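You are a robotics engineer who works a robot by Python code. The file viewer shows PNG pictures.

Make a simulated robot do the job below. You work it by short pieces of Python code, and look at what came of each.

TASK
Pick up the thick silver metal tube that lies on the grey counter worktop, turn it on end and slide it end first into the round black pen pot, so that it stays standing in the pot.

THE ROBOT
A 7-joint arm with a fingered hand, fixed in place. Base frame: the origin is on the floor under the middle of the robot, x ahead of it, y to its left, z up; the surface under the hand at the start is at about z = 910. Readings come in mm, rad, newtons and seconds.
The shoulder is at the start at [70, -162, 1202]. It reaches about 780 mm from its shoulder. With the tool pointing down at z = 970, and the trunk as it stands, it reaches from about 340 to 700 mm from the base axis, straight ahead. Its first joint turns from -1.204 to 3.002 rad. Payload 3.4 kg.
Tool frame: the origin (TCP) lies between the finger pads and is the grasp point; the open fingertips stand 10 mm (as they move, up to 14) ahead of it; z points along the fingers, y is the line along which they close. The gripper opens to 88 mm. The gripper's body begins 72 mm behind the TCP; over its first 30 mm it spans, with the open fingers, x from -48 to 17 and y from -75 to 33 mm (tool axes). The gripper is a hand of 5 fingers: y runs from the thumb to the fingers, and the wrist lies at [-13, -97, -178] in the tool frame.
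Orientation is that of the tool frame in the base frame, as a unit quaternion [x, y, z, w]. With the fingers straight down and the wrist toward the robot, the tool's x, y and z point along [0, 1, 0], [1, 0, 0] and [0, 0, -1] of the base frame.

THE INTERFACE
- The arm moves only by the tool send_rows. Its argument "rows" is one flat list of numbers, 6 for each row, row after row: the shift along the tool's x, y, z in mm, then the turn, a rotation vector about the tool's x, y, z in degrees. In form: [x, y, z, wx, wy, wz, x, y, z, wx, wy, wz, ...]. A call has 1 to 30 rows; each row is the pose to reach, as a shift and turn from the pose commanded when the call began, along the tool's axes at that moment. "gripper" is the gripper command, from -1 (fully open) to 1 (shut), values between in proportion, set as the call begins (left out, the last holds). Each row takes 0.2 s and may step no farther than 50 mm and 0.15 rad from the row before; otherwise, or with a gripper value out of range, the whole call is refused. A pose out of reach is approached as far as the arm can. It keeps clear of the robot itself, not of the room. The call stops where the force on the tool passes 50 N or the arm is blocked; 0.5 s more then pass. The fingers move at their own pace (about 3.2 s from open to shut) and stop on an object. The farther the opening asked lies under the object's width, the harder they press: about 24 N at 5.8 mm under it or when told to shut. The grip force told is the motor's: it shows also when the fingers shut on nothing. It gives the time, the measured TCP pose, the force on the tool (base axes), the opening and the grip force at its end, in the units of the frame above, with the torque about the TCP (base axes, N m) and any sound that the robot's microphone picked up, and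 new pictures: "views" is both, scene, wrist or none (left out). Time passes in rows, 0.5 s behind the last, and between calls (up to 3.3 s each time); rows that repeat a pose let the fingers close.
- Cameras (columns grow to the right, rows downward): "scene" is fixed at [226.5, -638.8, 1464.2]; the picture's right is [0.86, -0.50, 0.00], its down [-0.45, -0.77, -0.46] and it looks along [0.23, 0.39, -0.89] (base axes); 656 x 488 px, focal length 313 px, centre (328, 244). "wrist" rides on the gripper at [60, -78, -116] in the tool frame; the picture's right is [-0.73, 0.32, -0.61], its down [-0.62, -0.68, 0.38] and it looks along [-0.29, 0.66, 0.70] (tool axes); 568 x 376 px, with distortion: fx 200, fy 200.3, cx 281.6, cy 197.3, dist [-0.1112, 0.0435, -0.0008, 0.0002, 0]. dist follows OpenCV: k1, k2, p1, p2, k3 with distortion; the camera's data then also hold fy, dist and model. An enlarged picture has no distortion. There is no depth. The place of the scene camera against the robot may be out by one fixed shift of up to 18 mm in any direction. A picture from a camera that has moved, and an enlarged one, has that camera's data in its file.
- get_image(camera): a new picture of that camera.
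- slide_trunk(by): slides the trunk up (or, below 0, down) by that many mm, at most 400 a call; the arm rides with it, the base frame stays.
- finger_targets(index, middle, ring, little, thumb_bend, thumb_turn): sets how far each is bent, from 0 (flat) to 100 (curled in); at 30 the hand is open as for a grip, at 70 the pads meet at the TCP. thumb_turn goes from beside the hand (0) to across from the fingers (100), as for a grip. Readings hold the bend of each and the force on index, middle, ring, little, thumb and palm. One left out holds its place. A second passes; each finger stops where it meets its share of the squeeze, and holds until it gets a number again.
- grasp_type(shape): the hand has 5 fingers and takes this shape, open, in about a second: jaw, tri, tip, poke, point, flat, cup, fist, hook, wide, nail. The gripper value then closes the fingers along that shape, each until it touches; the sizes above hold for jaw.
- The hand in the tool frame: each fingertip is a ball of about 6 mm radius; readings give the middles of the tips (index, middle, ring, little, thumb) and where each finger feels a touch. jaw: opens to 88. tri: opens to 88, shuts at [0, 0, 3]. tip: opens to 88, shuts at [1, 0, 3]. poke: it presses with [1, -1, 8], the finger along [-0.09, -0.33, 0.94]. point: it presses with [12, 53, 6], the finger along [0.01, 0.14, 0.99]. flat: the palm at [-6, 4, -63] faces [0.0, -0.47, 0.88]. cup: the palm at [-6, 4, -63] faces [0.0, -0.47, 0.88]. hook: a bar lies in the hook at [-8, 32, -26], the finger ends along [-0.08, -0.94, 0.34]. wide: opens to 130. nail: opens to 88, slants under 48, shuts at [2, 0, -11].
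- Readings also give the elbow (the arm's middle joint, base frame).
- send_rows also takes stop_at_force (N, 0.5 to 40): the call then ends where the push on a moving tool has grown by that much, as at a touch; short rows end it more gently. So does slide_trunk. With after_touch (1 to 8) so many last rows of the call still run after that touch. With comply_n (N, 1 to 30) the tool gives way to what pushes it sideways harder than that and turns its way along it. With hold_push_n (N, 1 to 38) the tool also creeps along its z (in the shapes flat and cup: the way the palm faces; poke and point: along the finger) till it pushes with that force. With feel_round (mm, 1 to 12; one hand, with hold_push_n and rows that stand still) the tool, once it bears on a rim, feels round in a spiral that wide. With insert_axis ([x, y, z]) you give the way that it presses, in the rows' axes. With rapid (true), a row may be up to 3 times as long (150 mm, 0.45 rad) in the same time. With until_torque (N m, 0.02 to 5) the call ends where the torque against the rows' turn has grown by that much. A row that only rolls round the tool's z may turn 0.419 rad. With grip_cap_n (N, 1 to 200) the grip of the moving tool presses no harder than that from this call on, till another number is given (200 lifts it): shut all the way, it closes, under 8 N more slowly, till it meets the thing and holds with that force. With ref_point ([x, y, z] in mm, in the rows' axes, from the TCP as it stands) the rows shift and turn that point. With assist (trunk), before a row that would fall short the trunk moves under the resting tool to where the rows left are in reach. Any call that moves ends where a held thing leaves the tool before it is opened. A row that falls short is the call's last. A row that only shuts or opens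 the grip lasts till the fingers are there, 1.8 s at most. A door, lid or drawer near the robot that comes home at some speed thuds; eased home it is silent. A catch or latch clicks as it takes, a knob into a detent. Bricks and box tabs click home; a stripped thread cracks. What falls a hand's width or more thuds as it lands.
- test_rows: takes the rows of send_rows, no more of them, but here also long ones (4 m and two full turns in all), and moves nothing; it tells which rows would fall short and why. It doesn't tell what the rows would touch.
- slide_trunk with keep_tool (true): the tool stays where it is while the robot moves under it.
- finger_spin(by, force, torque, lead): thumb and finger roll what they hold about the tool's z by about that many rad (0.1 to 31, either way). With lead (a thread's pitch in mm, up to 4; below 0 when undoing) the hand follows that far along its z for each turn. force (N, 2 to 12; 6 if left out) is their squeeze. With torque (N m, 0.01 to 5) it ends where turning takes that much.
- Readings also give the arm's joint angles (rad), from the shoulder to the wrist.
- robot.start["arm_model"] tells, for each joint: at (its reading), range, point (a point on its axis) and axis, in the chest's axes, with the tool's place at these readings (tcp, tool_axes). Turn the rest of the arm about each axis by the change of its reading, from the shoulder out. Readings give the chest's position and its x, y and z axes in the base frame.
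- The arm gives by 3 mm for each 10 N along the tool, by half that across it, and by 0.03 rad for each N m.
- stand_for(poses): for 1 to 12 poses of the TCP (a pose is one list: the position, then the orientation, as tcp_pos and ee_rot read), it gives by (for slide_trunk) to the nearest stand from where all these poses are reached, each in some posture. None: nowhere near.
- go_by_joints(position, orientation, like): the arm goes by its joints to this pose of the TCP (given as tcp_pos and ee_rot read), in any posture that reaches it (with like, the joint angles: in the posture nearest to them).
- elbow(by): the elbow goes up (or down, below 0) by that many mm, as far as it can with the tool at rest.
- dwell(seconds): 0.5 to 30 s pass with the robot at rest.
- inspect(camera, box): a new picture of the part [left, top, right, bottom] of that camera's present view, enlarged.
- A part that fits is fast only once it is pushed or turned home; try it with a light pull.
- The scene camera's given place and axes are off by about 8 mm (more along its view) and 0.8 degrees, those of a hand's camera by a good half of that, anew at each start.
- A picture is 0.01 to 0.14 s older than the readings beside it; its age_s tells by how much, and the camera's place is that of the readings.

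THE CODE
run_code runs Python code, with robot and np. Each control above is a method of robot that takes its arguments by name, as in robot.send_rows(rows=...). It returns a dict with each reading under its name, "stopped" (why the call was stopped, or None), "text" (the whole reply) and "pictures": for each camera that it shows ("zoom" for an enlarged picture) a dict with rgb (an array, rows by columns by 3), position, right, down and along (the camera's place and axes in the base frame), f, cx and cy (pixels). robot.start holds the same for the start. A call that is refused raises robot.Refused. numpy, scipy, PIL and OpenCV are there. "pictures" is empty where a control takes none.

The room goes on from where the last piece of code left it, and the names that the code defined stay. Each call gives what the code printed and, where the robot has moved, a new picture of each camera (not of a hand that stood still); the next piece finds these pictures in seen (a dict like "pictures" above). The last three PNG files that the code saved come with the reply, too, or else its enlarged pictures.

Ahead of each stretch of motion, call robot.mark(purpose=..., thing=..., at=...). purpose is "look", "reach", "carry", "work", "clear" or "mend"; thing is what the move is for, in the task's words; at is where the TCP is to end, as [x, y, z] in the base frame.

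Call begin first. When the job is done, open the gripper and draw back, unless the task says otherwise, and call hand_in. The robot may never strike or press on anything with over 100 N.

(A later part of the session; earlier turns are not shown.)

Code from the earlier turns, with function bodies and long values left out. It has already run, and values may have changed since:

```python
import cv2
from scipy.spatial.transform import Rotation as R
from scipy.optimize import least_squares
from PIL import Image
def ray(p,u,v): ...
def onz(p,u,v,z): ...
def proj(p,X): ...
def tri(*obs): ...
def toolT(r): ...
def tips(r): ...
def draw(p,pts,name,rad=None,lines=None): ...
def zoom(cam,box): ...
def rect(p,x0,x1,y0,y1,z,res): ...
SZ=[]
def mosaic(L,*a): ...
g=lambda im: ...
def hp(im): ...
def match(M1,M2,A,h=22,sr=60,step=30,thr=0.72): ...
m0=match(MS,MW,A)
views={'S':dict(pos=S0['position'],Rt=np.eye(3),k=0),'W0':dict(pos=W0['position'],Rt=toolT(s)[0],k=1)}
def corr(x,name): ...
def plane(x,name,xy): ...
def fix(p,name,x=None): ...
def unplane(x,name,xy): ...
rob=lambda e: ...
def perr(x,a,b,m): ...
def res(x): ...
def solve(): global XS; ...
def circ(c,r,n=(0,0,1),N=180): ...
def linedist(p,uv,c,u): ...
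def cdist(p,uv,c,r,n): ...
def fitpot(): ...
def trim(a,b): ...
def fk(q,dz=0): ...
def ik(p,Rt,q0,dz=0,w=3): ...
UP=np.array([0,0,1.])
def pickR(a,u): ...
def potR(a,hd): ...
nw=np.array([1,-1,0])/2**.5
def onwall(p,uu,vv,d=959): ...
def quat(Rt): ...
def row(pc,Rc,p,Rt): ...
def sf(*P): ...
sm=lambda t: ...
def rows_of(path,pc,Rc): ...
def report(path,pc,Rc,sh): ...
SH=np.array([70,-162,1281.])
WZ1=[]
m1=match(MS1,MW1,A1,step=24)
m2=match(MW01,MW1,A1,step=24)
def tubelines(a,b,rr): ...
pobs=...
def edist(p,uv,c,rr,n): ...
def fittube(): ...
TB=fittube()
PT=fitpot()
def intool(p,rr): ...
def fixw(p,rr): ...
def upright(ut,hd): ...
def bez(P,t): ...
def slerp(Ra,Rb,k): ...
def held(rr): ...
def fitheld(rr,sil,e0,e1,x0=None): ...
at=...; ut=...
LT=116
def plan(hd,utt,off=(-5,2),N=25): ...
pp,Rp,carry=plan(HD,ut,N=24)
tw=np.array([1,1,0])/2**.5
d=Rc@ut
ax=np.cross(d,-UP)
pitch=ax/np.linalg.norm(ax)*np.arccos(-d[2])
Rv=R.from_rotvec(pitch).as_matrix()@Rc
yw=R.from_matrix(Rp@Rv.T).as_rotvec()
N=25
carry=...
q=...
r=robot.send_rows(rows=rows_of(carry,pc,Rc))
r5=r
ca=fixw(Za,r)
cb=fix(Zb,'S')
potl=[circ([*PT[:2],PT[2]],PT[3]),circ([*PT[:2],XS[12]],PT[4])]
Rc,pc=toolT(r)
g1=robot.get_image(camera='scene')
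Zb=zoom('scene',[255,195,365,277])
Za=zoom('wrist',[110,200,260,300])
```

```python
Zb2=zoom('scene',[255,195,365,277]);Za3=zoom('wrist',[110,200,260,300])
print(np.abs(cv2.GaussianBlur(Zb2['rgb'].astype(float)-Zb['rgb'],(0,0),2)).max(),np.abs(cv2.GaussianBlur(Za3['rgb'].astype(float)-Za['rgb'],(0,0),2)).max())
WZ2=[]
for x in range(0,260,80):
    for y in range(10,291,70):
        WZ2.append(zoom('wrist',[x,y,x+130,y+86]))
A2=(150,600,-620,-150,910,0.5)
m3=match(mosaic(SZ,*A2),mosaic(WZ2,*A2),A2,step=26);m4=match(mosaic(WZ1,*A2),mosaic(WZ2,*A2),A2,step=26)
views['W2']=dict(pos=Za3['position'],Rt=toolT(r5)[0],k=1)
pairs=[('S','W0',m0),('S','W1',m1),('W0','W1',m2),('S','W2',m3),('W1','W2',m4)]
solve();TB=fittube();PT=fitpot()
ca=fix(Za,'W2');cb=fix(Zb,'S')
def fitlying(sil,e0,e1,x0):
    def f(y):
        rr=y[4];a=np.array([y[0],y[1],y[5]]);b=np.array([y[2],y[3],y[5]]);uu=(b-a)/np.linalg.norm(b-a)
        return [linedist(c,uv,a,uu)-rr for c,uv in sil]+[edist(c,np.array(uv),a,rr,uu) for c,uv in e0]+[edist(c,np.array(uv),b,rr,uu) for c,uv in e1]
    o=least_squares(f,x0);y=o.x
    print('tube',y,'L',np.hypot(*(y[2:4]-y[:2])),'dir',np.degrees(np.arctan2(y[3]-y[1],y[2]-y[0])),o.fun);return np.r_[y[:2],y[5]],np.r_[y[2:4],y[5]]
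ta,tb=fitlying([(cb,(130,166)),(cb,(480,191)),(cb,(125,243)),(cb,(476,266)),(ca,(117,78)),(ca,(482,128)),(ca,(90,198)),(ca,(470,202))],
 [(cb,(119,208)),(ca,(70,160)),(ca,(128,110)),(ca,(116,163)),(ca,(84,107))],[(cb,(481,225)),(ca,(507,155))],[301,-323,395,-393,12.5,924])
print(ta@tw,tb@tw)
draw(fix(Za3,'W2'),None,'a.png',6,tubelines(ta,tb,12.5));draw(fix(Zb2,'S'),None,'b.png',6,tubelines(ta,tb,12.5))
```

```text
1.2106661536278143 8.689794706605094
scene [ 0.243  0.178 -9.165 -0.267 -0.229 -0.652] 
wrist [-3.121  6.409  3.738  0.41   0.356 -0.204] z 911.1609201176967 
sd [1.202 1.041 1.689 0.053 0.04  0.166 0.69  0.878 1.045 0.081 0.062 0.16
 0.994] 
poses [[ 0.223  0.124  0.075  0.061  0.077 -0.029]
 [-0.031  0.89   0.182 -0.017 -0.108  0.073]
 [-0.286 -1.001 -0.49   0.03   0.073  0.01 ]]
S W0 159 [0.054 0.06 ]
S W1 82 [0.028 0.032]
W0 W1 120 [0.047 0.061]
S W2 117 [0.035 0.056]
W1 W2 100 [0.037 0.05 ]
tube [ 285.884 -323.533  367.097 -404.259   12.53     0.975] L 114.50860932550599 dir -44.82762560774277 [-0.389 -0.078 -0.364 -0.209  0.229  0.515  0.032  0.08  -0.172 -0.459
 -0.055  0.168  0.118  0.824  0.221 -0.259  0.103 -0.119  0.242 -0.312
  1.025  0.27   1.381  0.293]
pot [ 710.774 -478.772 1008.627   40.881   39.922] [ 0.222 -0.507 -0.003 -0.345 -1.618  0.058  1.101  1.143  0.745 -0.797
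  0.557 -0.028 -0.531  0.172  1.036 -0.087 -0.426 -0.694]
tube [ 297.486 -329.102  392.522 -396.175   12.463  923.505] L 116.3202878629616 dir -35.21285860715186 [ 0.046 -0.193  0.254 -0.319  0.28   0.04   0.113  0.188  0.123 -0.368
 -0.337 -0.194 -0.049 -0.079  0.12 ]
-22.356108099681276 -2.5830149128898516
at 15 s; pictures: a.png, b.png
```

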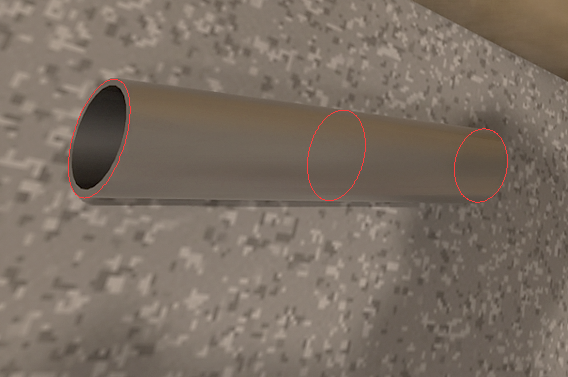

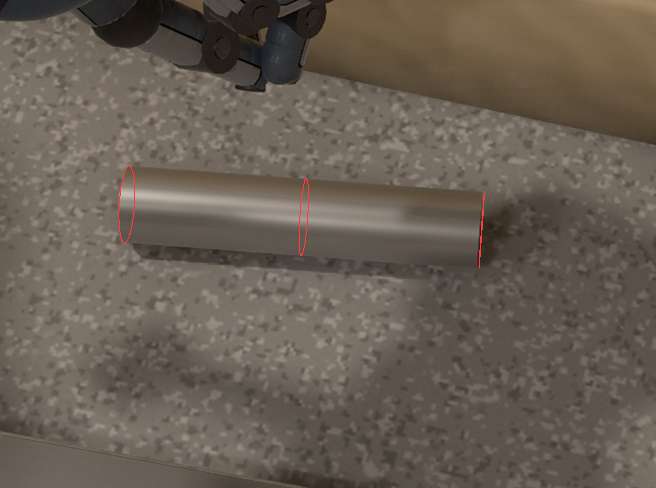

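```python
AT=20
u=(tb-ta)/np.linalg.norm(tb-ta);vv=np.cross(UP,u);Rg=pickR(AT,u)
pg=np.r_[ta[:2],926.8]+13.5*u+0.3*vv
N=12
path=[(pc+(pg-pc)*np.array([sm(i/N/0.75),sm(i/N/0.75),sm((i/N)**1.3)]),slerp(Rc,Rg,sm(i/N/0.8))) for i in range(1,N+1)]
report(path,pc,Rc,SH)
tr=robot.test_rows(rows=rows_of(path,pc,Rc))['text'];print(tr)
if tr.startswith('every'):
    robot.mark(purpose='mend',thing='thick silver metal tube',at=[float(v) for v in pg])
    r=robot.send_rows(rows=rows_of(path,pc,Rc),gripper=-0.05);print(r['text'])
    pc,Rc=path[-1];r6=r
    print((tips(r)-ta)@np.c_[u,vv,UP])
    Za=zoom('wrist',[225,185,345,310]);Zb=zoom('scene',[235,185,350,270])
    draw(fixw(Za,r),tips(r),'a.png',6,tubelines(ta,tb,12.5));draw(fix(Zb,'S'),tips(r),'b.png',6,tubelines(ta,tb,12.5))
```

```text
[ 333.905 -363.834 1024.751] step 1.4 0.018 wrist [ 206. -363. 1183.] 262 cam [ 214. -309. 1101.]
[ 331.505 -361.246 1022.583] step 4.1 0.047 wrist [ 205. -365. 1182.] 264 cam [ 210. -312. 1100.]
[ 328.03  -357.5   1018.052] step 6.8 0.069 wrist [ 204. -369. 1179.] 267 cam [ 205. -316. 1097.]
[ 323.911 -353.058 1010.945] step 9.3 0.084 wrist [ 204. -373. 1174.] 272 cam [ 199. -321. 1091.]
[ 319.577 -348.384 1001.366] step 11.5 0.09 wrist [ 205. -377. 1166.] 278 cam [ 194. -326. 1084.]
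[ 315.458 -343.942  989.693] step 13.2 0.088 wrist [ 206. -380. 1157.] 286 cam [ 189. -332. 1074.]
[ 311.984 -340.195  976.555] step 14.1 0.079 wrist [ 208. -383. 1146.] 294 cam [ 187. -337. 1063.]
[ 309.584 -337.607  962.815] step 14.2 0.062 wrist [ 210. -386. 1133.] 302 cam [ 185. -341. 1050.]
[ 308.689 -336.642  949.561] step 13.3 0.036 wrist [ 212. -387. 1121.] 311 cam [ 185. -344. 1038.]
[ 308.689 -336.642  938.096] step 11.5 0.007 wrist [ 213. -388. 1110.] 317 cam [ 185. -345. 1027.]
[ 308.689 -336.642  929.936] step 8.2 0.0 wrist [ 213. -388. 1102.] 322 cam [ 185. -345. 1018.]
[ 308.689 -336.642  926.8  ] step 3.1 0.0 wrist [ 213. -388. 1099.] 324 cam [ 185. -345. 1015.]
every row is in reach
fingertips at the last pose, as now bent (base frame): [[305.0, -330.0, 922.0], [317.0, -339.0, 927.0], [307.0, -343.0, 982.0], [312.0, -348.0, 989.0], [308.0, -339.0, 926.0]]
t: 18.1
tcp_pos: [308.0, -336.3, 927.0]
ee_rot: [0.296, 0.939, -0.054, 0.165]
contact_force: [0.1, 0.1, 0.6]
ft_torque: [0.05, 0.01, 0.0]
finger_gap: 46.1
gripper_force: 0.0
shape: tri
bend: [49.0, 49.0, 95.0, 96.0, 51.0, 100.0]
finger forces: [0.0, 0.0, 0.0, 0.0, 0.1, 0.0]
fingertips: [[8.0, 28.1, 4.3], [-8.0, 28.4, 3.1], [-20.7, -6.8, -45.6], [-30.7, -6.7, -51.6], [-0.4, -30.5, 2.7]]
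joint angles: [0.77, 1.71, -1.665, 2.155, 0.307, -0.112, 0.298]
elbow: [60.3, -474.8, 1294.1]
joints allow a turn about the tool's z of: [0.0, 0.0]
trunk travel left (down, up): [-769.0, 171.0]
chest position: [0.9, -3.1, 1283.5]
chest axes: [[1.0, 0.0, 0.0003], [0.0, 1.0, 0.0024], [-0.0003, -0.0024, 1.0]]
[[  6.604  28.237  -3.386]
 [ 21.228  28.608   3.212]
 [ 16.617  -6.419  53.45 ]
 [ 23.961  -6.262  62.508]
 [ 14.137 -30.323   1.209]]
at 18 s; pictures: scene, wrist, a.png, b.png
```

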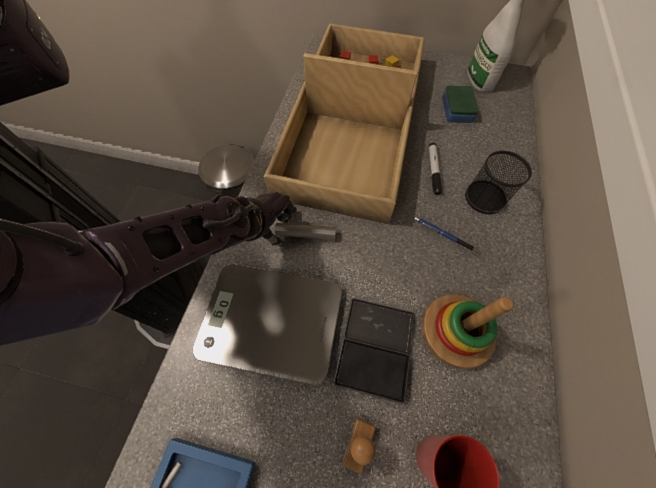

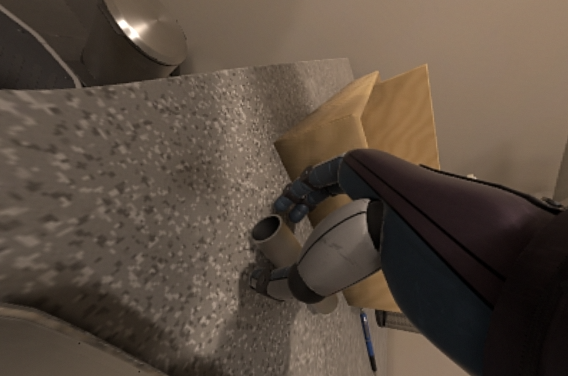

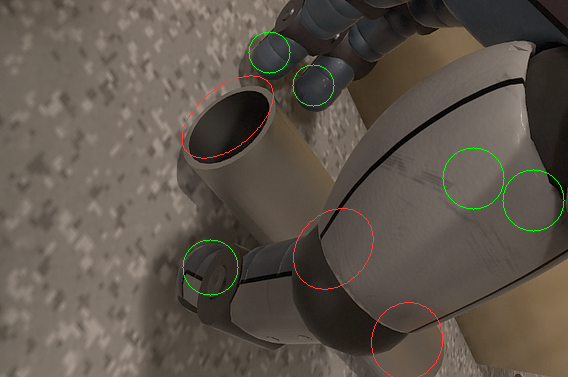

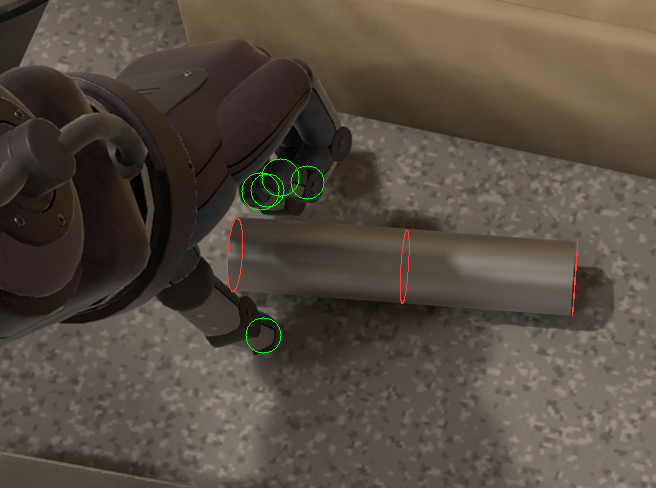

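```python
WZ3=[]
for x in range(0,181,60):
    for y in range(80,291,70):
        WZ3.append(zoom('wrist',[x,y,x+130,y+86]))
A3=(150,500,-480,-130,910,0.5)
M3=mosaic(WZ3,*A3)
m5=match(mosaic(SZ,*A3),M3,A3,step=22);m6=match(mosaic(WZ2,*A3),M3,A3,step=22)
views['W3']=dict(pos=Za['position'],Rt=toolT(r6)[0],k=1)
pairs+= [('S','W3',m5),('W2','W3',m6)]
solve();PT=fitpot()
ca=fix(Za,'W3');cb=fix(Zb,'S')
ta,tb=fitlying([(cb,(240,218)),(cb,(575,242)),(cb,(235,292)),(cb,(570,315)),(ca,(272,98)),(ca,(333,180)),(ca,(187,163)),(ca,(261,245))],
 [(ca,(255,86)),(ca,(275,108)),(ca,(183,150)),(ca,(207,170)),(ca,(213,103)),(ca,(250,149))],[(cb,(574,278))],[297,-329,392,-396,12.5,924])
dp,Rr=corr(XS,'W3');i=list(views).index('W3')-1;ep=XS[13+6*i:16+6*i];er=R.from_rotvec(np.radians(XS[16+6*i:19+6*i])).as_matrix()
tt=(tips(r6)-Za['position'])@er.T+Za['position']+ep
print((tt-ta)@np.c_[u,vv,UP])
draw(ca,tt,'a.png',6,tubelines(ta,tb,12.5))
```

```text
scene [  2.1     1.141 -10.941  -0.325  -0.238  -0.727] 
wrist [-3.129  8.721  5.742  0.366  0.223 -0.13 ] z 910.1588478557848 
sd [1.088 0.891 1.446 0.05  0.039 0.165 0.591 0.694 0.899 0.076 0.055 0.159
 0.892] 
poses [[ 0.272  0.161  0.138  0.159  0.098 -0.024]
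 [ 0.09  -0.096  0.458  0.013  0.028  0.038]
 [-0.526 -1.511 -0.366  0.116  0.17   0.016]
 [-0.353  1.479 -0.323 -0.061 -0.376  0.022]]
S W0 159 [0.052 0.055]
S W1 82 [0.03 0.03]
W0 W1 120 [0.043 0.06 ]
S W2 117 [0.042 0.061]
W1 W2 100 [0.043 0.046]
S W3 41 [0.093 0.166]
W2 W3 55 [0.113 0.144]
pot [ 712.113 -479.227 1007.448   40.859   39.829] [ 0.252 -0.555  0.026 -0.317 -1.607  0.073  1.044  1.131  0.733 -0.781
  0.556 -0.024 -0.536  0.161  1.076 -0.11  -0.433 -0.689]
tube [ 297.47  -329.341  393.382 -397.388   12.267  924.688] L 117.59836359246354 dir -35.35483745633315 [ 0.149  0.042  0.458  0.089 -0.319  0.273 -0.052 -0.118  0.073  0.012
 -0.169 -0.078 -0.338 -0.308  0.   ]
[[  5.862  29.755  -4.053]
 [ 20.446  30.112   2.634]
 [ 15.548  -5.063  52.741]
 [ 22.839  -4.929  61.843]
 [ 13.39  -28.815   0.417]]
at 18 s; pictures: a.png
```

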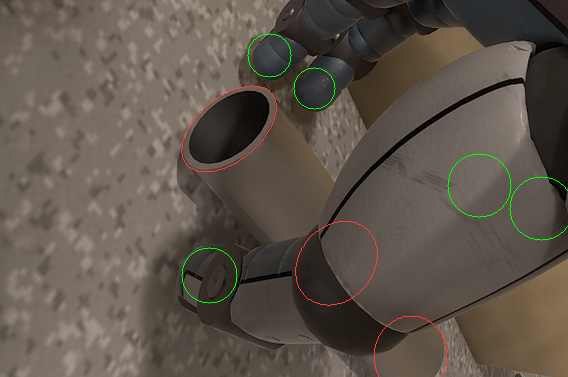

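```python
def res(x):
    r=[x[0:3]/10,x[3:6]/0.6,x[6:9]/3.5,x[9:12]/0.35,[(x[12]-910)/3]]
    e=x[13:].reshape(-1,6);r+=[(e[:,:3]/1.3).ravel(),(e[:,3:]/0.3).ravel()]
    for a,b,m in pairs: r.append(rob(perr(x,a,b,m)/0.2).ravel())
    for name,p,X,uv,sg in pobs:
        if name=='S': r.append((proj(fix(p,name,x),X)[0]-uv)/sg)
        else:
            y=x.copy();y[13:]=0;r.append((proj(fix(p,name,y),X)[0]-uv)/sg*1.5)
    return np.concatenate(r)
solve();PT=fitpot()
ca=fix(Za,'W3');cb=fix(Zb,'S')
ta,tb=fitlying([(cb,(240,218)),(cb,(575,242)),(cb,(235,292)),(cb,(570,315)),(ca,(272,98)),(ca,(333,180)),(ca,(187,163)),(ca,(261,245))],
 [(ca,(255,86)),(ca,(275,108)),(ca,(183,150)),(ca,(207,170)),(ca,(213,103)),(ca,(250,149))],[(cb,(574,278))],[297,-329,392,-396,12.5,924])
i=list(views).index('W3')-1;ep=XS[13+6*i:16+6*i];er=R.from_rotvec(np.radians(XS[16+6*i:19+6*i])).as_matrix()
rel=((tips(r6)-Za['position'])@er.T+Za['position']+ep-ta)@np.c_[u,vv,UP];print(rel)
e0=(rel[0,2]+rel[1,2])/4+rel[4,2]/2;dz=float(np.clip(-1.1-e0,-1.8,-0.7));print(e0,dz)
path=[(pc+[0,0,dz],Rc)]*6
r=robot.send_rows(rows=rows_of(path,pc,Rc),gripper=1,grip_cap_n=5);print(r['text'])
pc,Rc=path[-1];r7=r
Zc=zoom('wrist',[225,185,345,320]);Zd=zoom('scene',[235,185,350,270])
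draw(fixw(Zc,r),tips(r),'a.png',6);draw(fix(Zd,'S'),tips(r),'b.png',6,tubelines(ta,tb,12.5))
```

```text
scene [ 0.843 -0.196 -8.938 -0.297 -0.246 -0.597] 
wrist [-2.504  6.693  4.401  0.315  0.218 -0.196] z 910.5198899133759 
sd [1.838 1.972 2.767 0.027 0.021 0.266 0.839 1.071 1.137 0.147 0.136 0.241
 1.247] 
poses [[ 0.276 -0.76   0.483  0.199  0.156  0.044]
 [ 0.196  0.308  0.579  0.024  0.039  0.09 ]
 [-0.169 -1.788 -0.097  0.149  0.185  0.073]
 [-0.463  2.465 -0.773 -0.101 -0.422  0.044]]
S W0 159 [0.054 0.053]
S W1 82 [0.029 0.029]
W0 W1 120 [0.044 0.061]
S W2 117 [0.041 0.052]
W1 W2 100 [0.037 0.045]
S W3 41 [0.11  0.183]
W2 W3 55 [0.105 0.167]
pot [ 712.175 -478.68  1008.112   40.983   39.983] [ 0.25  -0.533  0.013 -0.313 -1.602  0.059  1.048  1.142  0.733 -0.797
  0.548 -0.032 -0.541  0.162  1.053 -0.1   -0.417 -0.671]
tube [ 295.742 -329.221  392.176 -397.321   12.305  925.137] L 118.05543094928656 dir -35.228744557619116 [ 0.152  0.043  0.462  0.093 -0.323  0.289 -0.047 -0.122  0.069  0.005
 -0.171 -0.077 -0.351 -0.319  0.   ]
[[  6.743  31.42   -4.871]
 [ 21.32   31.783   1.832]
 [ 16.383  -3.389  51.937]
 [ 23.664  -3.252  61.047]
 [ 14.289 -27.147  -0.387]]
-0.9532126300243533 -0.7
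t: 20.6
tcp_pos: [308.4, -336.6, 926.0]
ee_rot: [0.297, 0.939, -0.053, 0.163]
contact_force: [0.7, -1.2, 0.4]
mean force: [0.03, -0.12, 0.43]
ft_torque: [0.0, -0.04, -0.01]
finger_gap: 18.6
gripper_force: 5.1
shape: tri
bend: [63.0, 63.0, 100.0, 100.0, 59.0, 100.0]
finger forces: [3.6, 2.3, 0.0, 0.0, 5.9, 0.1]
fingertips: [[7.9, 13.9, 3.5], [-8.5, 14.2, 2.5], [-20.7, -4.4, -53.6], [-31.0, -4.4, -57.6], [-0.3, -20.1, 2.3]]
touch: [[8.1, 9.9, 3.8], [-5.8, 10.1, 4.2], -, -, [0.5, -15.5, 3.2]]
joint angles: [0.768, 1.709, -1.662, 2.152, 0.311, -0.112, 0.298]
elbow: [60.3, -474.8, 1294.1]
joints allow a turn about the tool's z of: [0.0, 0.0]
trunk travel left (down, up): [-769.0, 171.0]
chest position: [0.9, -3.1, 1283.5]
chest axes: [[1.0, 0.0, 0.0003], [0.0, 1.0, 0.0024], [-0.0003, -0.0024, 1.0]]
at 21 s; pictures: scene, wrist, a.png, b.png
```

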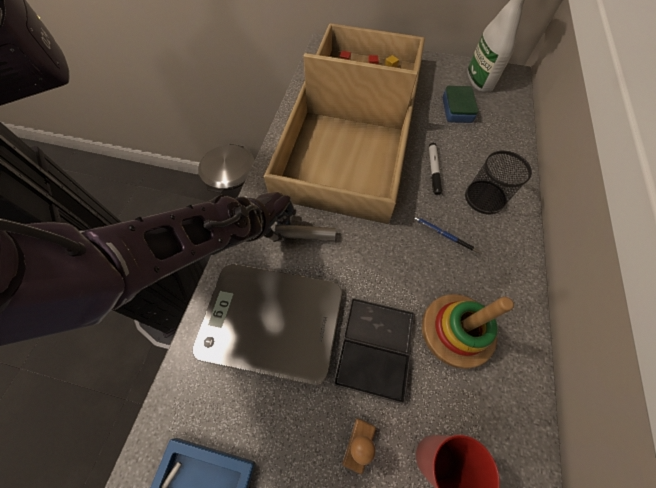

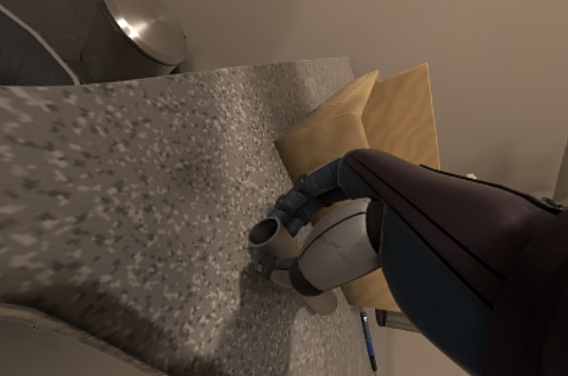

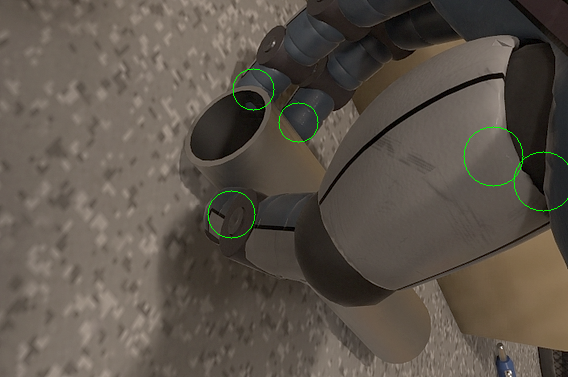

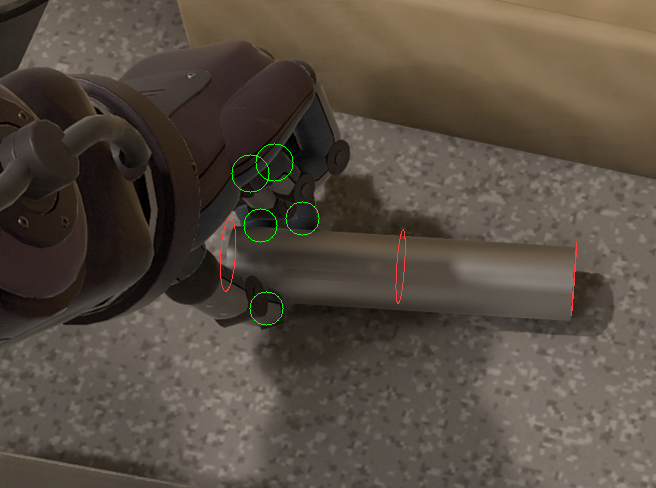

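```python
WZ4=[]
for x in range(0,181,60):
    for y in range(80,291,70):
        WZ4.append(zoom('wrist',[x,y,x+130,y+86]))
print([tuple(z['position']) for z in WZ3[::5]],Za['position'],[tuple(z['position']) for z in WZ4[::5]],Zc['position'])
M4=mosaic(WZ4,*A3)
m5=match(mosaic(SZ,*A3),M4,A3,step=18,thr=0.65);m6=match(mosaic(WZ2,*A3),M4,A3,step=18,thr=0.65)
views['W3']=dict(pos=WZ4[0]['position'],Rt=toolT(r7)[0],k=1)
pairs=pairs[:5]+[('S','W3',m5),('W2','W3',m6)]
solve();PT=fitpot()
Zc2=zoom('wrist',[225,185,345,320])
i=list(views).index('W3')-1;ep=XS[13+6*i:16+6*i];er=R.from_rotvec(np.radians(XS[16+6*i:19+6*i])).as_matrix()
tt=(tips(r7)-Zc['position'])@er.T+Zc['position']+ep;print('tips over counter',tt[:,2]-XS[12])
ca=fixw(Zc,r7)
at,ut=fitheld(r7,[(ca,(271,98)),(ca,(325,166)),(ca,(423,298)),(ca,(189,158)),(ca,(218,190)),(ca,(375,349))],
 [(ca,(252,85)),(ca,(272,105)),(ca,(185,147)),(ca,(207,166)),(ca,(211,104)),(ca,(248,146))],[(ca,(431,325)),(ca,(404,363))],x0=[13,-3,-2,-0.93,0,116])
def grip(rr,at,ut):
    o=np.cross(ut,[0,1,0]);o/=-np.linalg.norm(o);F=np.array(rr['fingertips'])[[0,1,4]]-at
    print('tilt',np.degrees(np.arctan2(ut[2],-ut[0])).round(1),'yaw',np.degrees(np.arcsin(ut[1])).round(1),'axial',F@ut,'tube beyond tip',-F@o,'dist',np.linalg.norm(np.cross(F,ut),axis=1))
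grip(r7,at,ut)
draw(fixw(Zc2,r7),tips(r7),'a.png',6,tubelines(*held(r7),12.5))
Ze=zoom('wrist',[235,195,315,290]);draw(fixw(Ze,r7),None,'b.png')
```

```text
[(np.float64(185.5), np.float64(-347.1), np.float64(1015.1)), (np.float64(185.5), np.float64(-347.1), np.float64(1015.1)), (np.float64(185.5), np.float64(-347.1), np.float64(1015.1)), (np.float64(185.5), np.float64(-347.1), np.float64(1015.1))] [ 185.5 -347.1 1015.1] [(np.float64(186.6), np.float64(-345.8), np.float64(1014.6)), (np.float64(186.6), np.float64(-345.8), np.float64(1014.6)), (np.float64(186.6), np.float64(-345.8), np.float64(1014.6)), (np.float64(186.6), np.float64(-345.8), np.float64(1014.6))] [ 186.6 -345.8 1014.6]
scene [ 0.439 -0.347 -8.618 -0.268 -0.25  -0.595] 
wrist [-2.404  6.253  3.992  0.325  0.262 -0.211] z 910.5250520073658 
sd [1.84  1.971 2.763 0.026 0.021 0.266 0.84  1.072 1.139 0.147 0.136 0.241
 1.247] 
poses [[ 0.308 -0.577  0.487  0.173  0.152  0.032]
 [ 0.271  0.82   0.467  0.007  0.002  0.082]
 [ 0.031 -1.373 -0.157  0.108  0.173  0.05 ]
 [-0.4    0.986 -0.804 -0.076 -0.247  0.045]]
S W0 159 [0.053 0.051]
S W1 82 [0.029 0.03 ]
W0 W1 120 [0.047 0.065]
S W2 117 [0.036 0.055]
W1 W2 100 [0.038 0.044]
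S W3 60 [0.081 0.147]
W2 W3 85 [0.099 0.101]
pot [ 712.201 -478.427 1008.207   40.994   40.024] [ 0.235 -0.513 -0.    -0.326 -1.608  0.056  1.073  1.146  0.741 -0.804
  0.549 -0.034 -0.538  0.167  1.037 -0.089 -0.416 -0.676]
tips over counter [ 9.177 15.723 72.638 79.919 13.153]
[ 12.88   -3.837  -2.479  -0.943   0.01  115.496] [-0.134  0.442  0.079 -0.049  0.269 -0.582  0.065  0.133  0.159  0.008
 -0.354 -0.259 -0.638  0.479 -0.002]
tilt 19.5 yaw 0.6 axial [ 6.866 21.996 13.856] tube beyond tip [-3.976  2.435 -0.11 ] dist [18.111 17.984 16.403]
at 21 s; pictures: a.png, b.png
```

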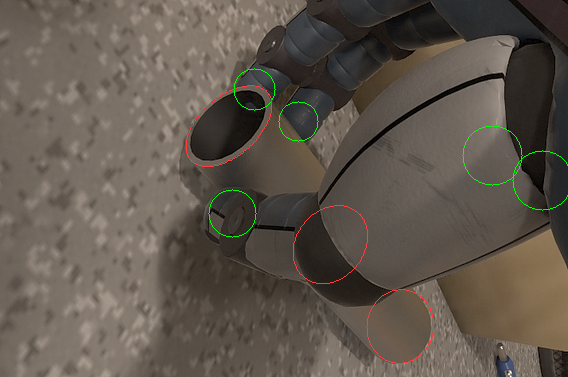

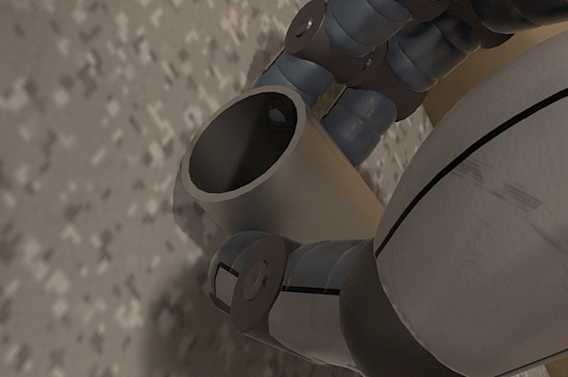

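```python
at0,ut0=at.copy(),ut.copy()
d=Rc@ut;axp=np.cross(d,-UP);axp/=np.linalg.norm(axp)
far=pc+Rc@(at+LT*ut)
N=7;lift=[]
for i in range(1,N+1):
    k=sm(i/N);Rq=R.from_rotvec(axp*np.radians(35)*k).as_matrix()
    p=far+Rq@(pc-far)+UP*14*k-tw*8*k+nw*8*k*k
    lift.append((p,R.from_rotvec(-UP*np.radians(12)*k*k).as_matrix()@Rq@Rc))
def trap(N,up=2.5,dn=4):
    v=np.array([min(1,(i+.5)/up,(N-i-.5)/dn) for i in range(N)]);return np.cumsum(v)/v.sum()
def plancarry(pc,Rc,at,ut,hd=11,off=(-9,2),N=21,clear=22):
    Rp=upright(ut,hd);pp=np.array([PT[0]+off[0],PT[1]+off[1],PT[2]+clear])-Rp@(at+LT*ut)
    d=Rc@ut;ax=np.cross(d,-UP);pitch=ax/np.linalg.norm(ax)*np.arccos(-d[2])
    yw=R.from_matrix(Rp@(R.from_rotvec(pitch).as_matrix()@Rc).T).as_rotvec()
    return pp,Rp,[(bez([pc,pc+[70,-70,95],pp+[-150,0,8],pp],k),R.from_rotvec(yw*(k-0.18*k*(1-k))).as_matrix()@R.from_rotvec(pitch*(1-(1-k)**2)).as_matrix()@Rc) for k in trap(N)]
pp,Rp,carry=plancarry(*lift[-1],at,ut)
report(lift+carry,pc,Rc,SH)
tr=robot.test_rows(rows=rows_of(lift+carry+[(pp-[0,0,60],Rp),(pp-[0,0,118],Rp)],pc,Rc))['text'];print(tr)
if tr.startswith('every'):
    robot.mark(purpose='carry',thing='thick silver metal tube',at=[float(v) for v in pp])
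    r=robot.send_rows(rows=rows_of(lift,pc,Rc));print(r['text'])
    pc,Rc=lift[-1];r8=r
    Za=zoom('wrist',[225,185,345,320]);Zb=zoom('scene',[250,185,375,280])
    draw(fixw(Za,r),tips(r),'a.png',6,tubelines(*held(r),12.5));draw(fix(Zb,'S'),tips(r),'b.png',6,tubelines(*held(r),12.5))
```

```text
[ 308.47  -337.025  930.36 ] step 4.3 0.034 wrist [ 218. -391. 1104.] 325 cam [ 188. -347. 1022.]
[ 308.512 -338.484  941.312] step 11.0 0.088 wrist [ 230. -401. 1118.] 331 cam [ 194. -352. 1041.]
[ 309.976 -341.566  956.109] step 15.2 0.122 wrist [ 247. -415. 1135.] 341 cam [ 205. -360. 1065.]
[ 313.391 -346.334  971.811] step 16.8 0.137 wrist [ 265. -431. 1150.] 357 cam [ 220. -369. 1089.]
[ 318.147 -351.969  985.66 ] step 15.7 0.132 wrist [ 280. -448. 1161.] 375 cam [ 234. -379. 1109.]
[ 322.572 -356.829  995.353] step 11.7 0.102 wrist [ 291. -462. 1166.] 389 cam [ 245. -388. 1122.]
[ 324.496 -358.876  998.997] step 4.6 0.041 wrist [ 294. -467. 1168.] 395 cam [ 249. -391. 1127.]
[ 326.889 -361.229 1002.182] step 4.6 0.029 wrist [ 297. -472. 1170.] 399 cam [ 253. -394. 1131.]
[ 334.456 -368.2   1011.516] step 13.9 0.087 wrist [ 304. -485. 1175.] 413 cam [ 263. -403. 1142.]
[ 348.318 -379.512 1026.344] step 23.2 0.143 wrist [ 315. -506. 1182.] 434 cam [ 281. -418. 1157.]
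[ 363.655 -390.412 1040.252] step 23.4 0.141 wrist [ 324. -526. 1187.] 454 cam [ 299. -433. 1171.]
[ 380.366 -400.865 1053.233] step 23.6 0.138 wrist [ 331. -543. 1190.] 471 cam [ 315. -447. 1183.]
[ 398.349 -410.834 1065.279] step 23.8 0.137 wrist [ 337. -557. 1192.] 485 cam [ 332. -460. 1193.]
[ 417.505 -420.285 1076.382] step 24.1 0.135 wrist [ 342. -568. 1193.] 496 cam [ 347. -471. 1201.]
[ 437.731 -429.182 1086.534] step 24.3 0.134 wrist [ 346. -575. 1194.] 504 cam [ 362. -480. 1208.]
[ 458.927 -437.491 1095.727] step 24.6 0.133 wrist [ 350. -579. 1193.] 510 cam [ 377. -487. 1214.]
[ 480.991 -445.175 1103.954] step 24.8 0.132 wrist [ 355. -578. 1193.] 512 cam [ 393. -491. 1219.]
[ 503.823 -452.201 1111.207] step 25.0 0.132 wrist [ 362. -573. 1192.] 512 cam [ 409. -493. 1223.]
[ 527.322 -458.531 1117.477] step 25.1 0.132 wrist [ 370. -564. 1191.] 509 cam [ 426. -492. 1226.]
[ 551.386 -464.132 1122.756] step 25.3 0.132 wrist [ 380. -551. 1189.] 506 cam [ 444. -488. 1228.]
[ 575.914 -468.968 1127.038] step 25.4 0.133 wrist [ 394. -535. 1188.] 503 cam [ 464. -482. 1230.]
[ 600.806 -473.004 1130.314] step 25.4 0.134 wrist [ 410. -516. 1187.] 500 cam [ 486. -473. 1231.]
[ 625.96  -476.204 1132.576] step 25.5 0.135 wrist [ 431. -494. 1185.] 499 cam [ 511. -462. 1231.]
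[ 651.276 -478.534 1133.816] step 25.5 0.136 wrist [ 455. -470. 1184.] 502 cam [ 538. -450. 1231.]
[ 673.48  -479.83  1134.057] step 22.2 0.121 wrist [ 479. -448. 1183.] 509 cam [ 563. -438. 1230.]
[ 689.33  -480.318 1133.743] step 15.9 0.087 wrist [ 498. -432. 1182.] 516 cam [ 583. -429. 1230.]
[ 698.825 -480.432 1133.36 ] step 9.5 0.053 wrist [ 510. -422. 1181.] 521 cam [ 595. -424. 1229.]
[ 701.986 -480.44  1133.199] step 3.2 0.018 wrist [ 515. -419. 1181.] 523 cam [ 600. -422. 1229.]
every row is in reach
fingertips at the last pose, as now bent (base frame): [[711.0, -493.0, 1022.0], [705.0, -494.0, 1007.0], [645.0, -486.0, 1014.0], [637.0, -488.0, 1006.0], [701.0, -460.0, 1015.0]]
t: 23.3
tcp_pos: [324.7, -357.9, 999.1]
ee_rot: [0.395, 0.909, 0.052, -0.123]
contact_force: [-0.9, -0.8, -0.3]
ft_torque: [0.02, -0.03, -0.01]
finger_gap: 15.3
gripper_force: 5.1
shape: tri
bend: [61.0, 64.0, 100.0, 100.0, 61.0, 100.0]
finger forces: [3.5, 1.1, 0.0, 0.0, 4.7, 0.1]
fingertips: [[6.8, 14.1, 4.5], [-8.0, 12.4, 3.1], [-21.4, -3.8, -53.2], [-31.0, -4.4, -57.6], [1.4, -19.5, 2.3]]
touch: [[6.7, 10.7, 4.4], [-5.8, 9.2, 5.0], -, -, [0.7, -13.9, 4.2]]
joint angles: [-0.761, 2.321, -0.569, 1.827, 0.801, 0.78, 0.81]
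elbow: [225.7, -396.5, 1410.7]
joints allow a turn about the tool's z of: [0.524, -1.222]
trunk travel left (down, up): [-769.0, 171.0]
chest position: [0.9, -3.6, 1283.0]
chest axes: [[1.0, 0.0, -0.0003], [0.0, 1.0, 0.0024], [0.0003, -0.0024, 1.0]]
at 23 s; pictures: scene, wrist, a.png, b.png
```

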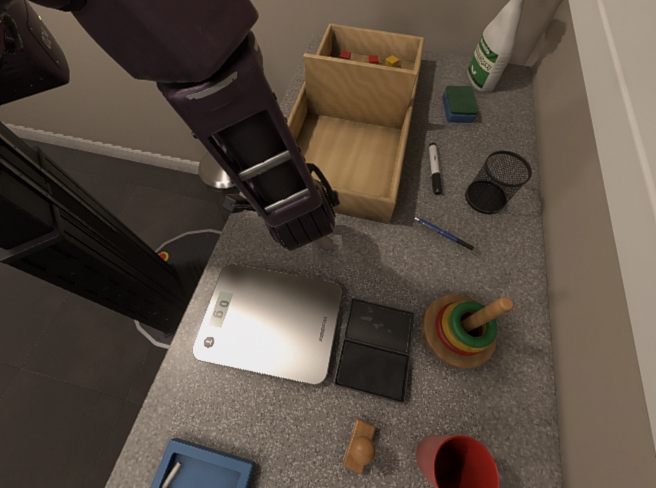

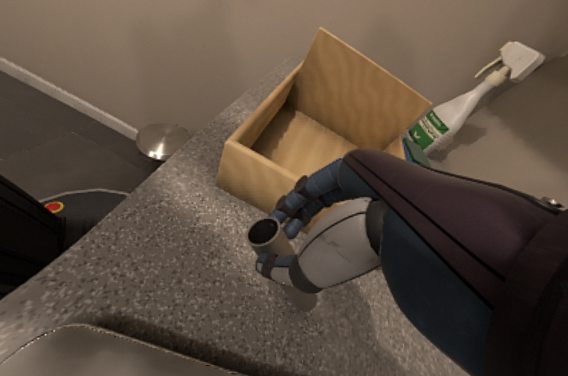

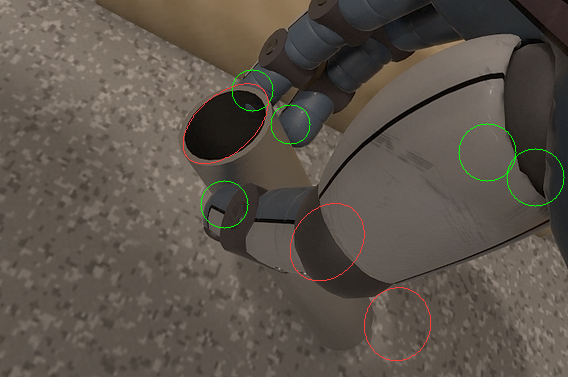

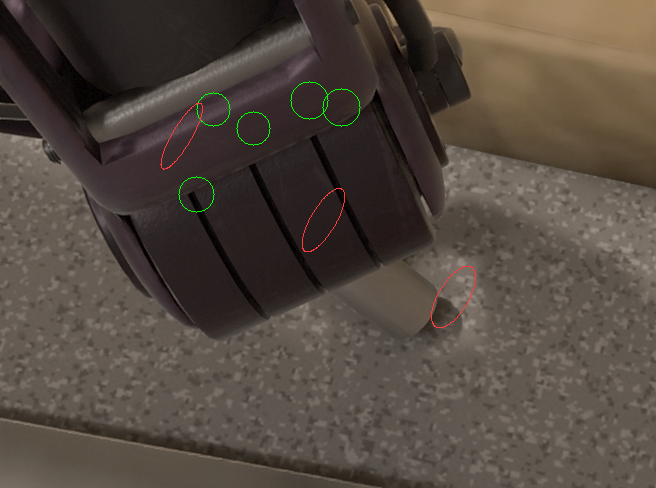

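```python
Ze=zoom('wrist',[235,195,315,290]);Zf=zoom('wrist',[262,262,342,322])
ca=fixw(Za,r);cb=fix(Zb,'S')
at,ut=fitheld(r,[(ca,(268,102)),(ca,(310,185)),(ca,(183,157)),(ca,(205,193)),(ca,(315,336)),(ca,(372,298)),(cb,(330,290)),(cb,(402,337)),(cb,(405,264)),(cb,(440,287))],
 [(ca,(248,85)),(ca,(270,108)),(ca,(179,145)),(ca,(203,165)),(ca,(206,101)),(ca,(245,149))],[(ca,(374,315)),(ca,(343,351)),(cb,(428,319))],x0=[13,-3,-2,-0.85,0,116])
grip(r,at,ut);print(held(r))
draw(ca,tips(r),'a.png',6,tubelines(*held(r),12.5));draw(fixw(Ze,r),None,'b.png');draw(fixw(Zf,r),None,'c.png')
```

```text
[ 13.085  -4.643  -2.38   -0.87    0.004 114.668] [ 0.052 -0.38  -0.077  0.871  0.143  0.352 -0.2   -1.487 -1.19  -0.21
  0.383  0.225 -0.519 -0.183 -1.022 -0.57  -0.269  0.274 -0.301 -0.416]
tilt 29.6 yaw 0.2 axial [ 8.941 21.116 12.41 ] tube beyond tip [-2.883  5.637  1.695] dist [18.926 17.866 15.006]
(array([ 313.134, -352.298, 1004.87 ]), array([ 369.412, -412.144,  922.973]))
at 23 s; pictures: a.png, b.png, c.png
```

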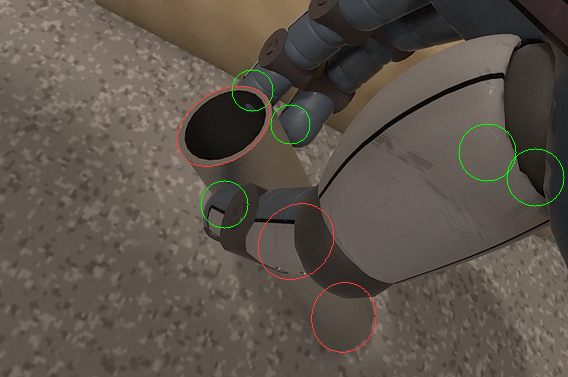

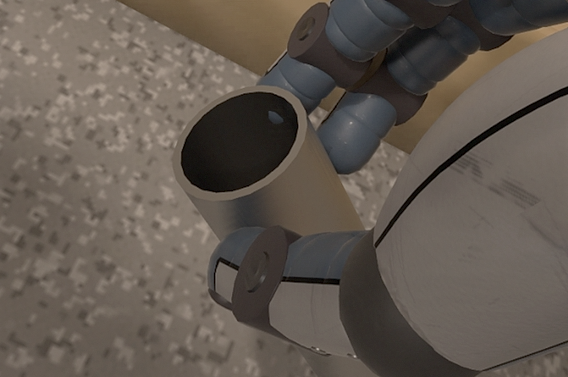

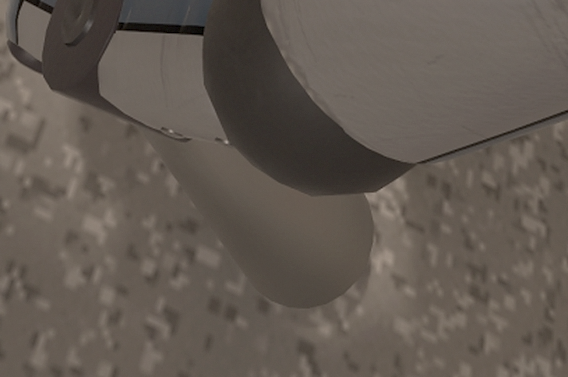

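```python
Zf2=zoom('wrist',[225,185,345,320]);print('change since',np.abs(cv2.GaussianBlur(Zf2['rgb'].astype(float)-Za['rgb'],(0,0),2))[280:360,290:390].max())
HD=11;Rp=upright(ut,HD)
d=Rc@ut;ax=np.cross(d,-UP);pitch=ax/np.linalg.norm(ax)*np.arccos(-d[2])
yw=R.from_matrix(Rp@(R.from_rotvec(pitch).as_matrix()@Rc).T).as_rotvec();print(np.degrees(pitch),np.degrees(yw))
far=pc+Rc@(at+LT*ut);low0=far[2]-12.5*np.hypot(*d[:2]);fe=np.array([490,-497])
turn=[]
for k in trap(20,2.5,3.5):
    Rt=R.from_rotvec(yw*(k-0.18*k*(1-k))).as_matrix()@R.from_rotvec(pitch*(1-(1-k)**2.2)).as_matrix()@Rc
    dd=Rt@ut;f=np.r_[far[:2]+(fe-far[:2])*k,low0+(923-low0)*sm(k/0.6)+12.5*np.hypot(*dd[:2])]
    turn.append((f-Rt@(at+LT*ut),Rt))
report(turn,pc,Rc,SH);print([round(p@tw) for p,_ in turn])
pp=np.array([PT[0]-9,PT[1]+2,PT[2]+20])-Rp@(at+LT*ut)
print(robot.test_rows(rows=rows_of(turn+[(turn[-1][0]+[50,0,90],Rp),(pp,Rp),(pp-[0,0,118],Rp)],pc,Rc))['text'])
draw(fixw(Zf2,r),tips(r),'a.png',6,tubelines(*held(r),12.5))
```

```text
change since 10.501530843380793
[33.279 30.934 -0.   ] [  -0.       0.    -122.151]
[ 328.077 -360.101 1000.244] step 4.0 0.029 wrist [ 298. -470. 1168.] 400 cam [ 254. -393. 1129.]
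[ 338.684 -364.164 1003.786] step 11.9 0.086 wrist [ 308. -480. 1168.] 413 cam [ 267. -398. 1134.]
[ 355.743 -372.119 1009.049] step 19.5 0.141 wrist [ 320. -497. 1166.] 434 cam [ 287. -408. 1140.]
[ 371.754 -381.328 1013.556] step 19.0 0.138 wrist [ 329. -513. 1162.] 452 cam [ 305. -420. 1144.]
[ 386.488 -391.495 1017.359] step 18.3 0.136 wrist [ 333. -528. 1158.] 468 cam [ 319. -432. 1147.]
[ 399.806 -402.303 1020.509] step 17.4 0.135 wrist [ 334. -542. 1152.] 480 cam [ 330. -444. 1149.]
[ 411.654 -413.433 1023.052] step 16.5 0.133 wrist [ 331. -553. 1147.] 488 cam [ 339. -455. 1150.]
[ 422.057 -424.58  1025.022] step 15.4 0.133 wrist [ 325. -560. 1141.] 493 cam [ 344. -465. 1149.]
[ 431.11  -435.469 1026.443] step 14.2 0.132 wrist [ 318. -564. 1135.] 494 cam [ 348. -473. 1149.]
[ 438.963 -445.865 1027.323] step 13.1 0.132 wrist [ 309. -564. 1129.] 492 cam [ 351. -478. 1147.]
[ 445.813 -455.582 1027.659] step 11.9 0.133 wrist [ 301. -560. 1124.] 486 cam [ 353. -481. 1145.]
[ 451.886 -464.491 1027.506] step 10.8 0.134 wrist [ 293. -552. 1118.] 478 cam [ 354. -481. 1143.]
[ 457.424 -472.522 1027.25 ] step 9.8 0.135 wrist [ 287. -541. 1114.] 467 cam [ 357. -478. 1141.]
[ 462.67  -479.666 1026.989] step 8.9 0.136 wrist [ 283. -526. 1110.] 455 cam [ 360. -474. 1139.]
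[ 467.854 -485.971 1026.757] step 8.2 0.138 wrist [ 283. -508. 1107.] 441 cam [ 366. -467. 1138.]
[ 473.175 -491.54  1026.58 ] step 7.7 0.14 wrist [ 286. -488. 1105.] 428 cam [ 374. -459. 1137.]
[ 478.789 -496.52  1026.469] step 7.5 0.143 wrist [ 293. -466. 1104.] 417 cam [ 384. -451. 1136.]
[ 483.031 -499.812 1026.432] step 5.4 0.103 wrist [ 302. -451. 1103.] 410 cam [ 393. -445. 1136.]
[ 485.673 -501.716 1026.425] step 3.3 0.063 wrist [ 308. -441. 1103.] 407 cam [ 400. -441. 1136.]
[ 486.568 -502.341 1026.425] step 1.1 0.021 wrist [ 310. -438. 1103.] 407 cam [ 402. -440. 1136.]
[-23, -18, -12, -7, -4, -2, -1, -2, -3, -5, -7, -9, -11, -12, -13, -13, -13, -12, -11, -11]
every row is in reach
fingertips at the last pose, as now bent (base frame): [[709.0, -494.0, 1018.0], [701.0, -495.0, 1005.0], [643.0, -489.0, 1022.0], [634.0, -489.0, 1016.0], [699.0, -463.0, 1013.0]]
at 23 s; pictures: scene, wrist, a.png
```

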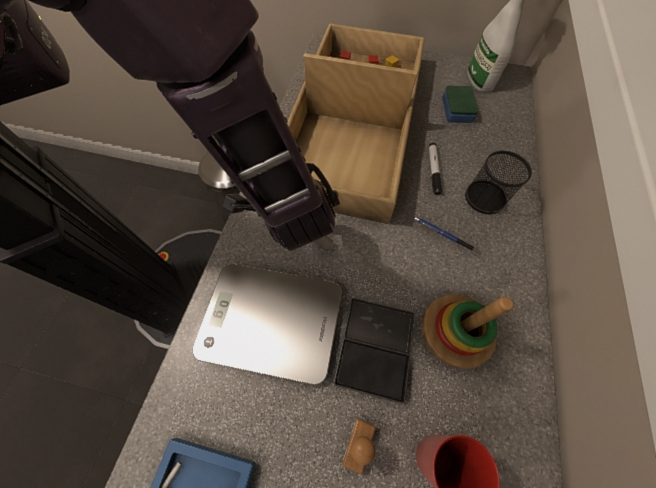

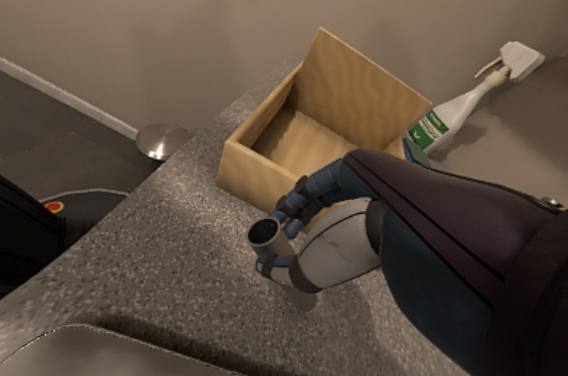

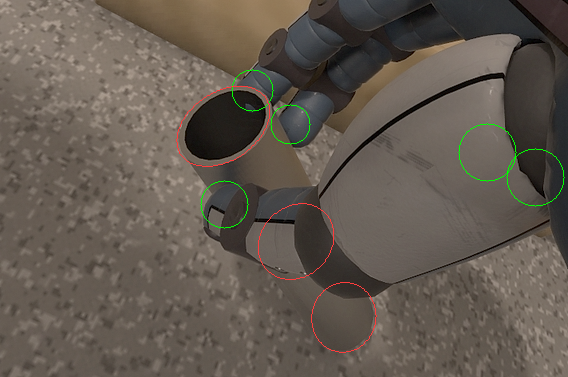

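```python
turn=[]
for k in trap(20,2.5,3.5):
    Rt=R.from_rotvec(yw*(k-0.18*k*(1-k))).as_matrix()@R.from_rotvec(pitch*(1-(1-k)**2.2)).as_matrix()@Rc
    dd=Rt@ut;f=np.r_[far[:2]+(fe-far[:2])*k**1.3,low0+(925-low0)*(1-(1-k)**4)+12.5*np.hypot(*dd[:2])]
    turn.append((f-Rt@(at+LT*ut),Rt))
tr=robot.test_rows(rows=rows_of(turn+[(turn[-1][0]+[50,0,90],Rp),(pp,Rp),(pp-[0,0,118],Rp)],pc,Rc))['text'];print(tr)
if tr.startswith('every'):
    robot.mark(purpose='carry',thing='thick silver metal tube',at=[float(v) for v in pp])
    r=robot.send_rows(rows=rows_of(turn,pc,Rc));print(r['text'])
    pc,Rc=turn[-1];r9=r
    if r['stopped']: Rc,pc=toolT(r)
    Za=zoom('wrist',[225,185,345,320]);Zb=zoom('scene',[350,195,470,295])
    draw(fixw(Za,r),tips(r),'a.png',6,tubelines(*held(r),12.5));draw(fix(Zb,'S'),tips(r),'b.png',6,tubelines(*held(r),12.5))
```

```text
every row is in reach
fingertips at the last pose, as now bent (base frame): [[709.0, -494.0, 1018.0], [701.0, -495.0, 1005.0], [643.0, -489.0, 1022.0], [634.0, -489.0, 1016.0], [699.0, -463.0, 1013.0]]
t: 27.9
tcp_pos: [485.6, -502.9, 1028.2]
ee_rot: [0.86, 0.083, 0.5, -0.053]
contact_force: [0.1, -0.5, 0.1]
ft_torque: [0.02, 0.01, -0.01]
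finger_gap: 17.2
gripper_force: 3.6
shape: tri
bend: [62.0, 65.0, 99.0, 100.0, 59.0, 100.0]
finger forces: [2.8, 0.6, 0.0, 0.1, 3.5, 0.0]
fingertips: [[8.4, 14.0, 4.2], [-8.1, 12.2, 3.5], [-21.1, -4.7, -52.0], [-29.3, -5.5, -57.0], [0.2, -18.5, 3.0]]
touch: [[8.4, 10.7, 3.5], [-5.8, 7.3, 5.4], -, -, [1.0, -13.7, 3.9]]
joint angles: [-0.866, 1.909, -0.094, 1.782, 2.793, 0.838, 0.679]
elbow: [165.1, -455.0, 1325.2]
joints allow a turn about the tool's z of: [0.0, -0.524]
trunk travel left (down, up): [-769.0, 171.0]
chest position: [0.5, -3.0, 1282.7]
chest axes: [[1.0, 0.0, -0.0003], [0.0, 1.0, 0.0027], [0.0003, -0.0027, 1.0]]
at 28 s; pictures: scene, wrist, a.png, b.png
```

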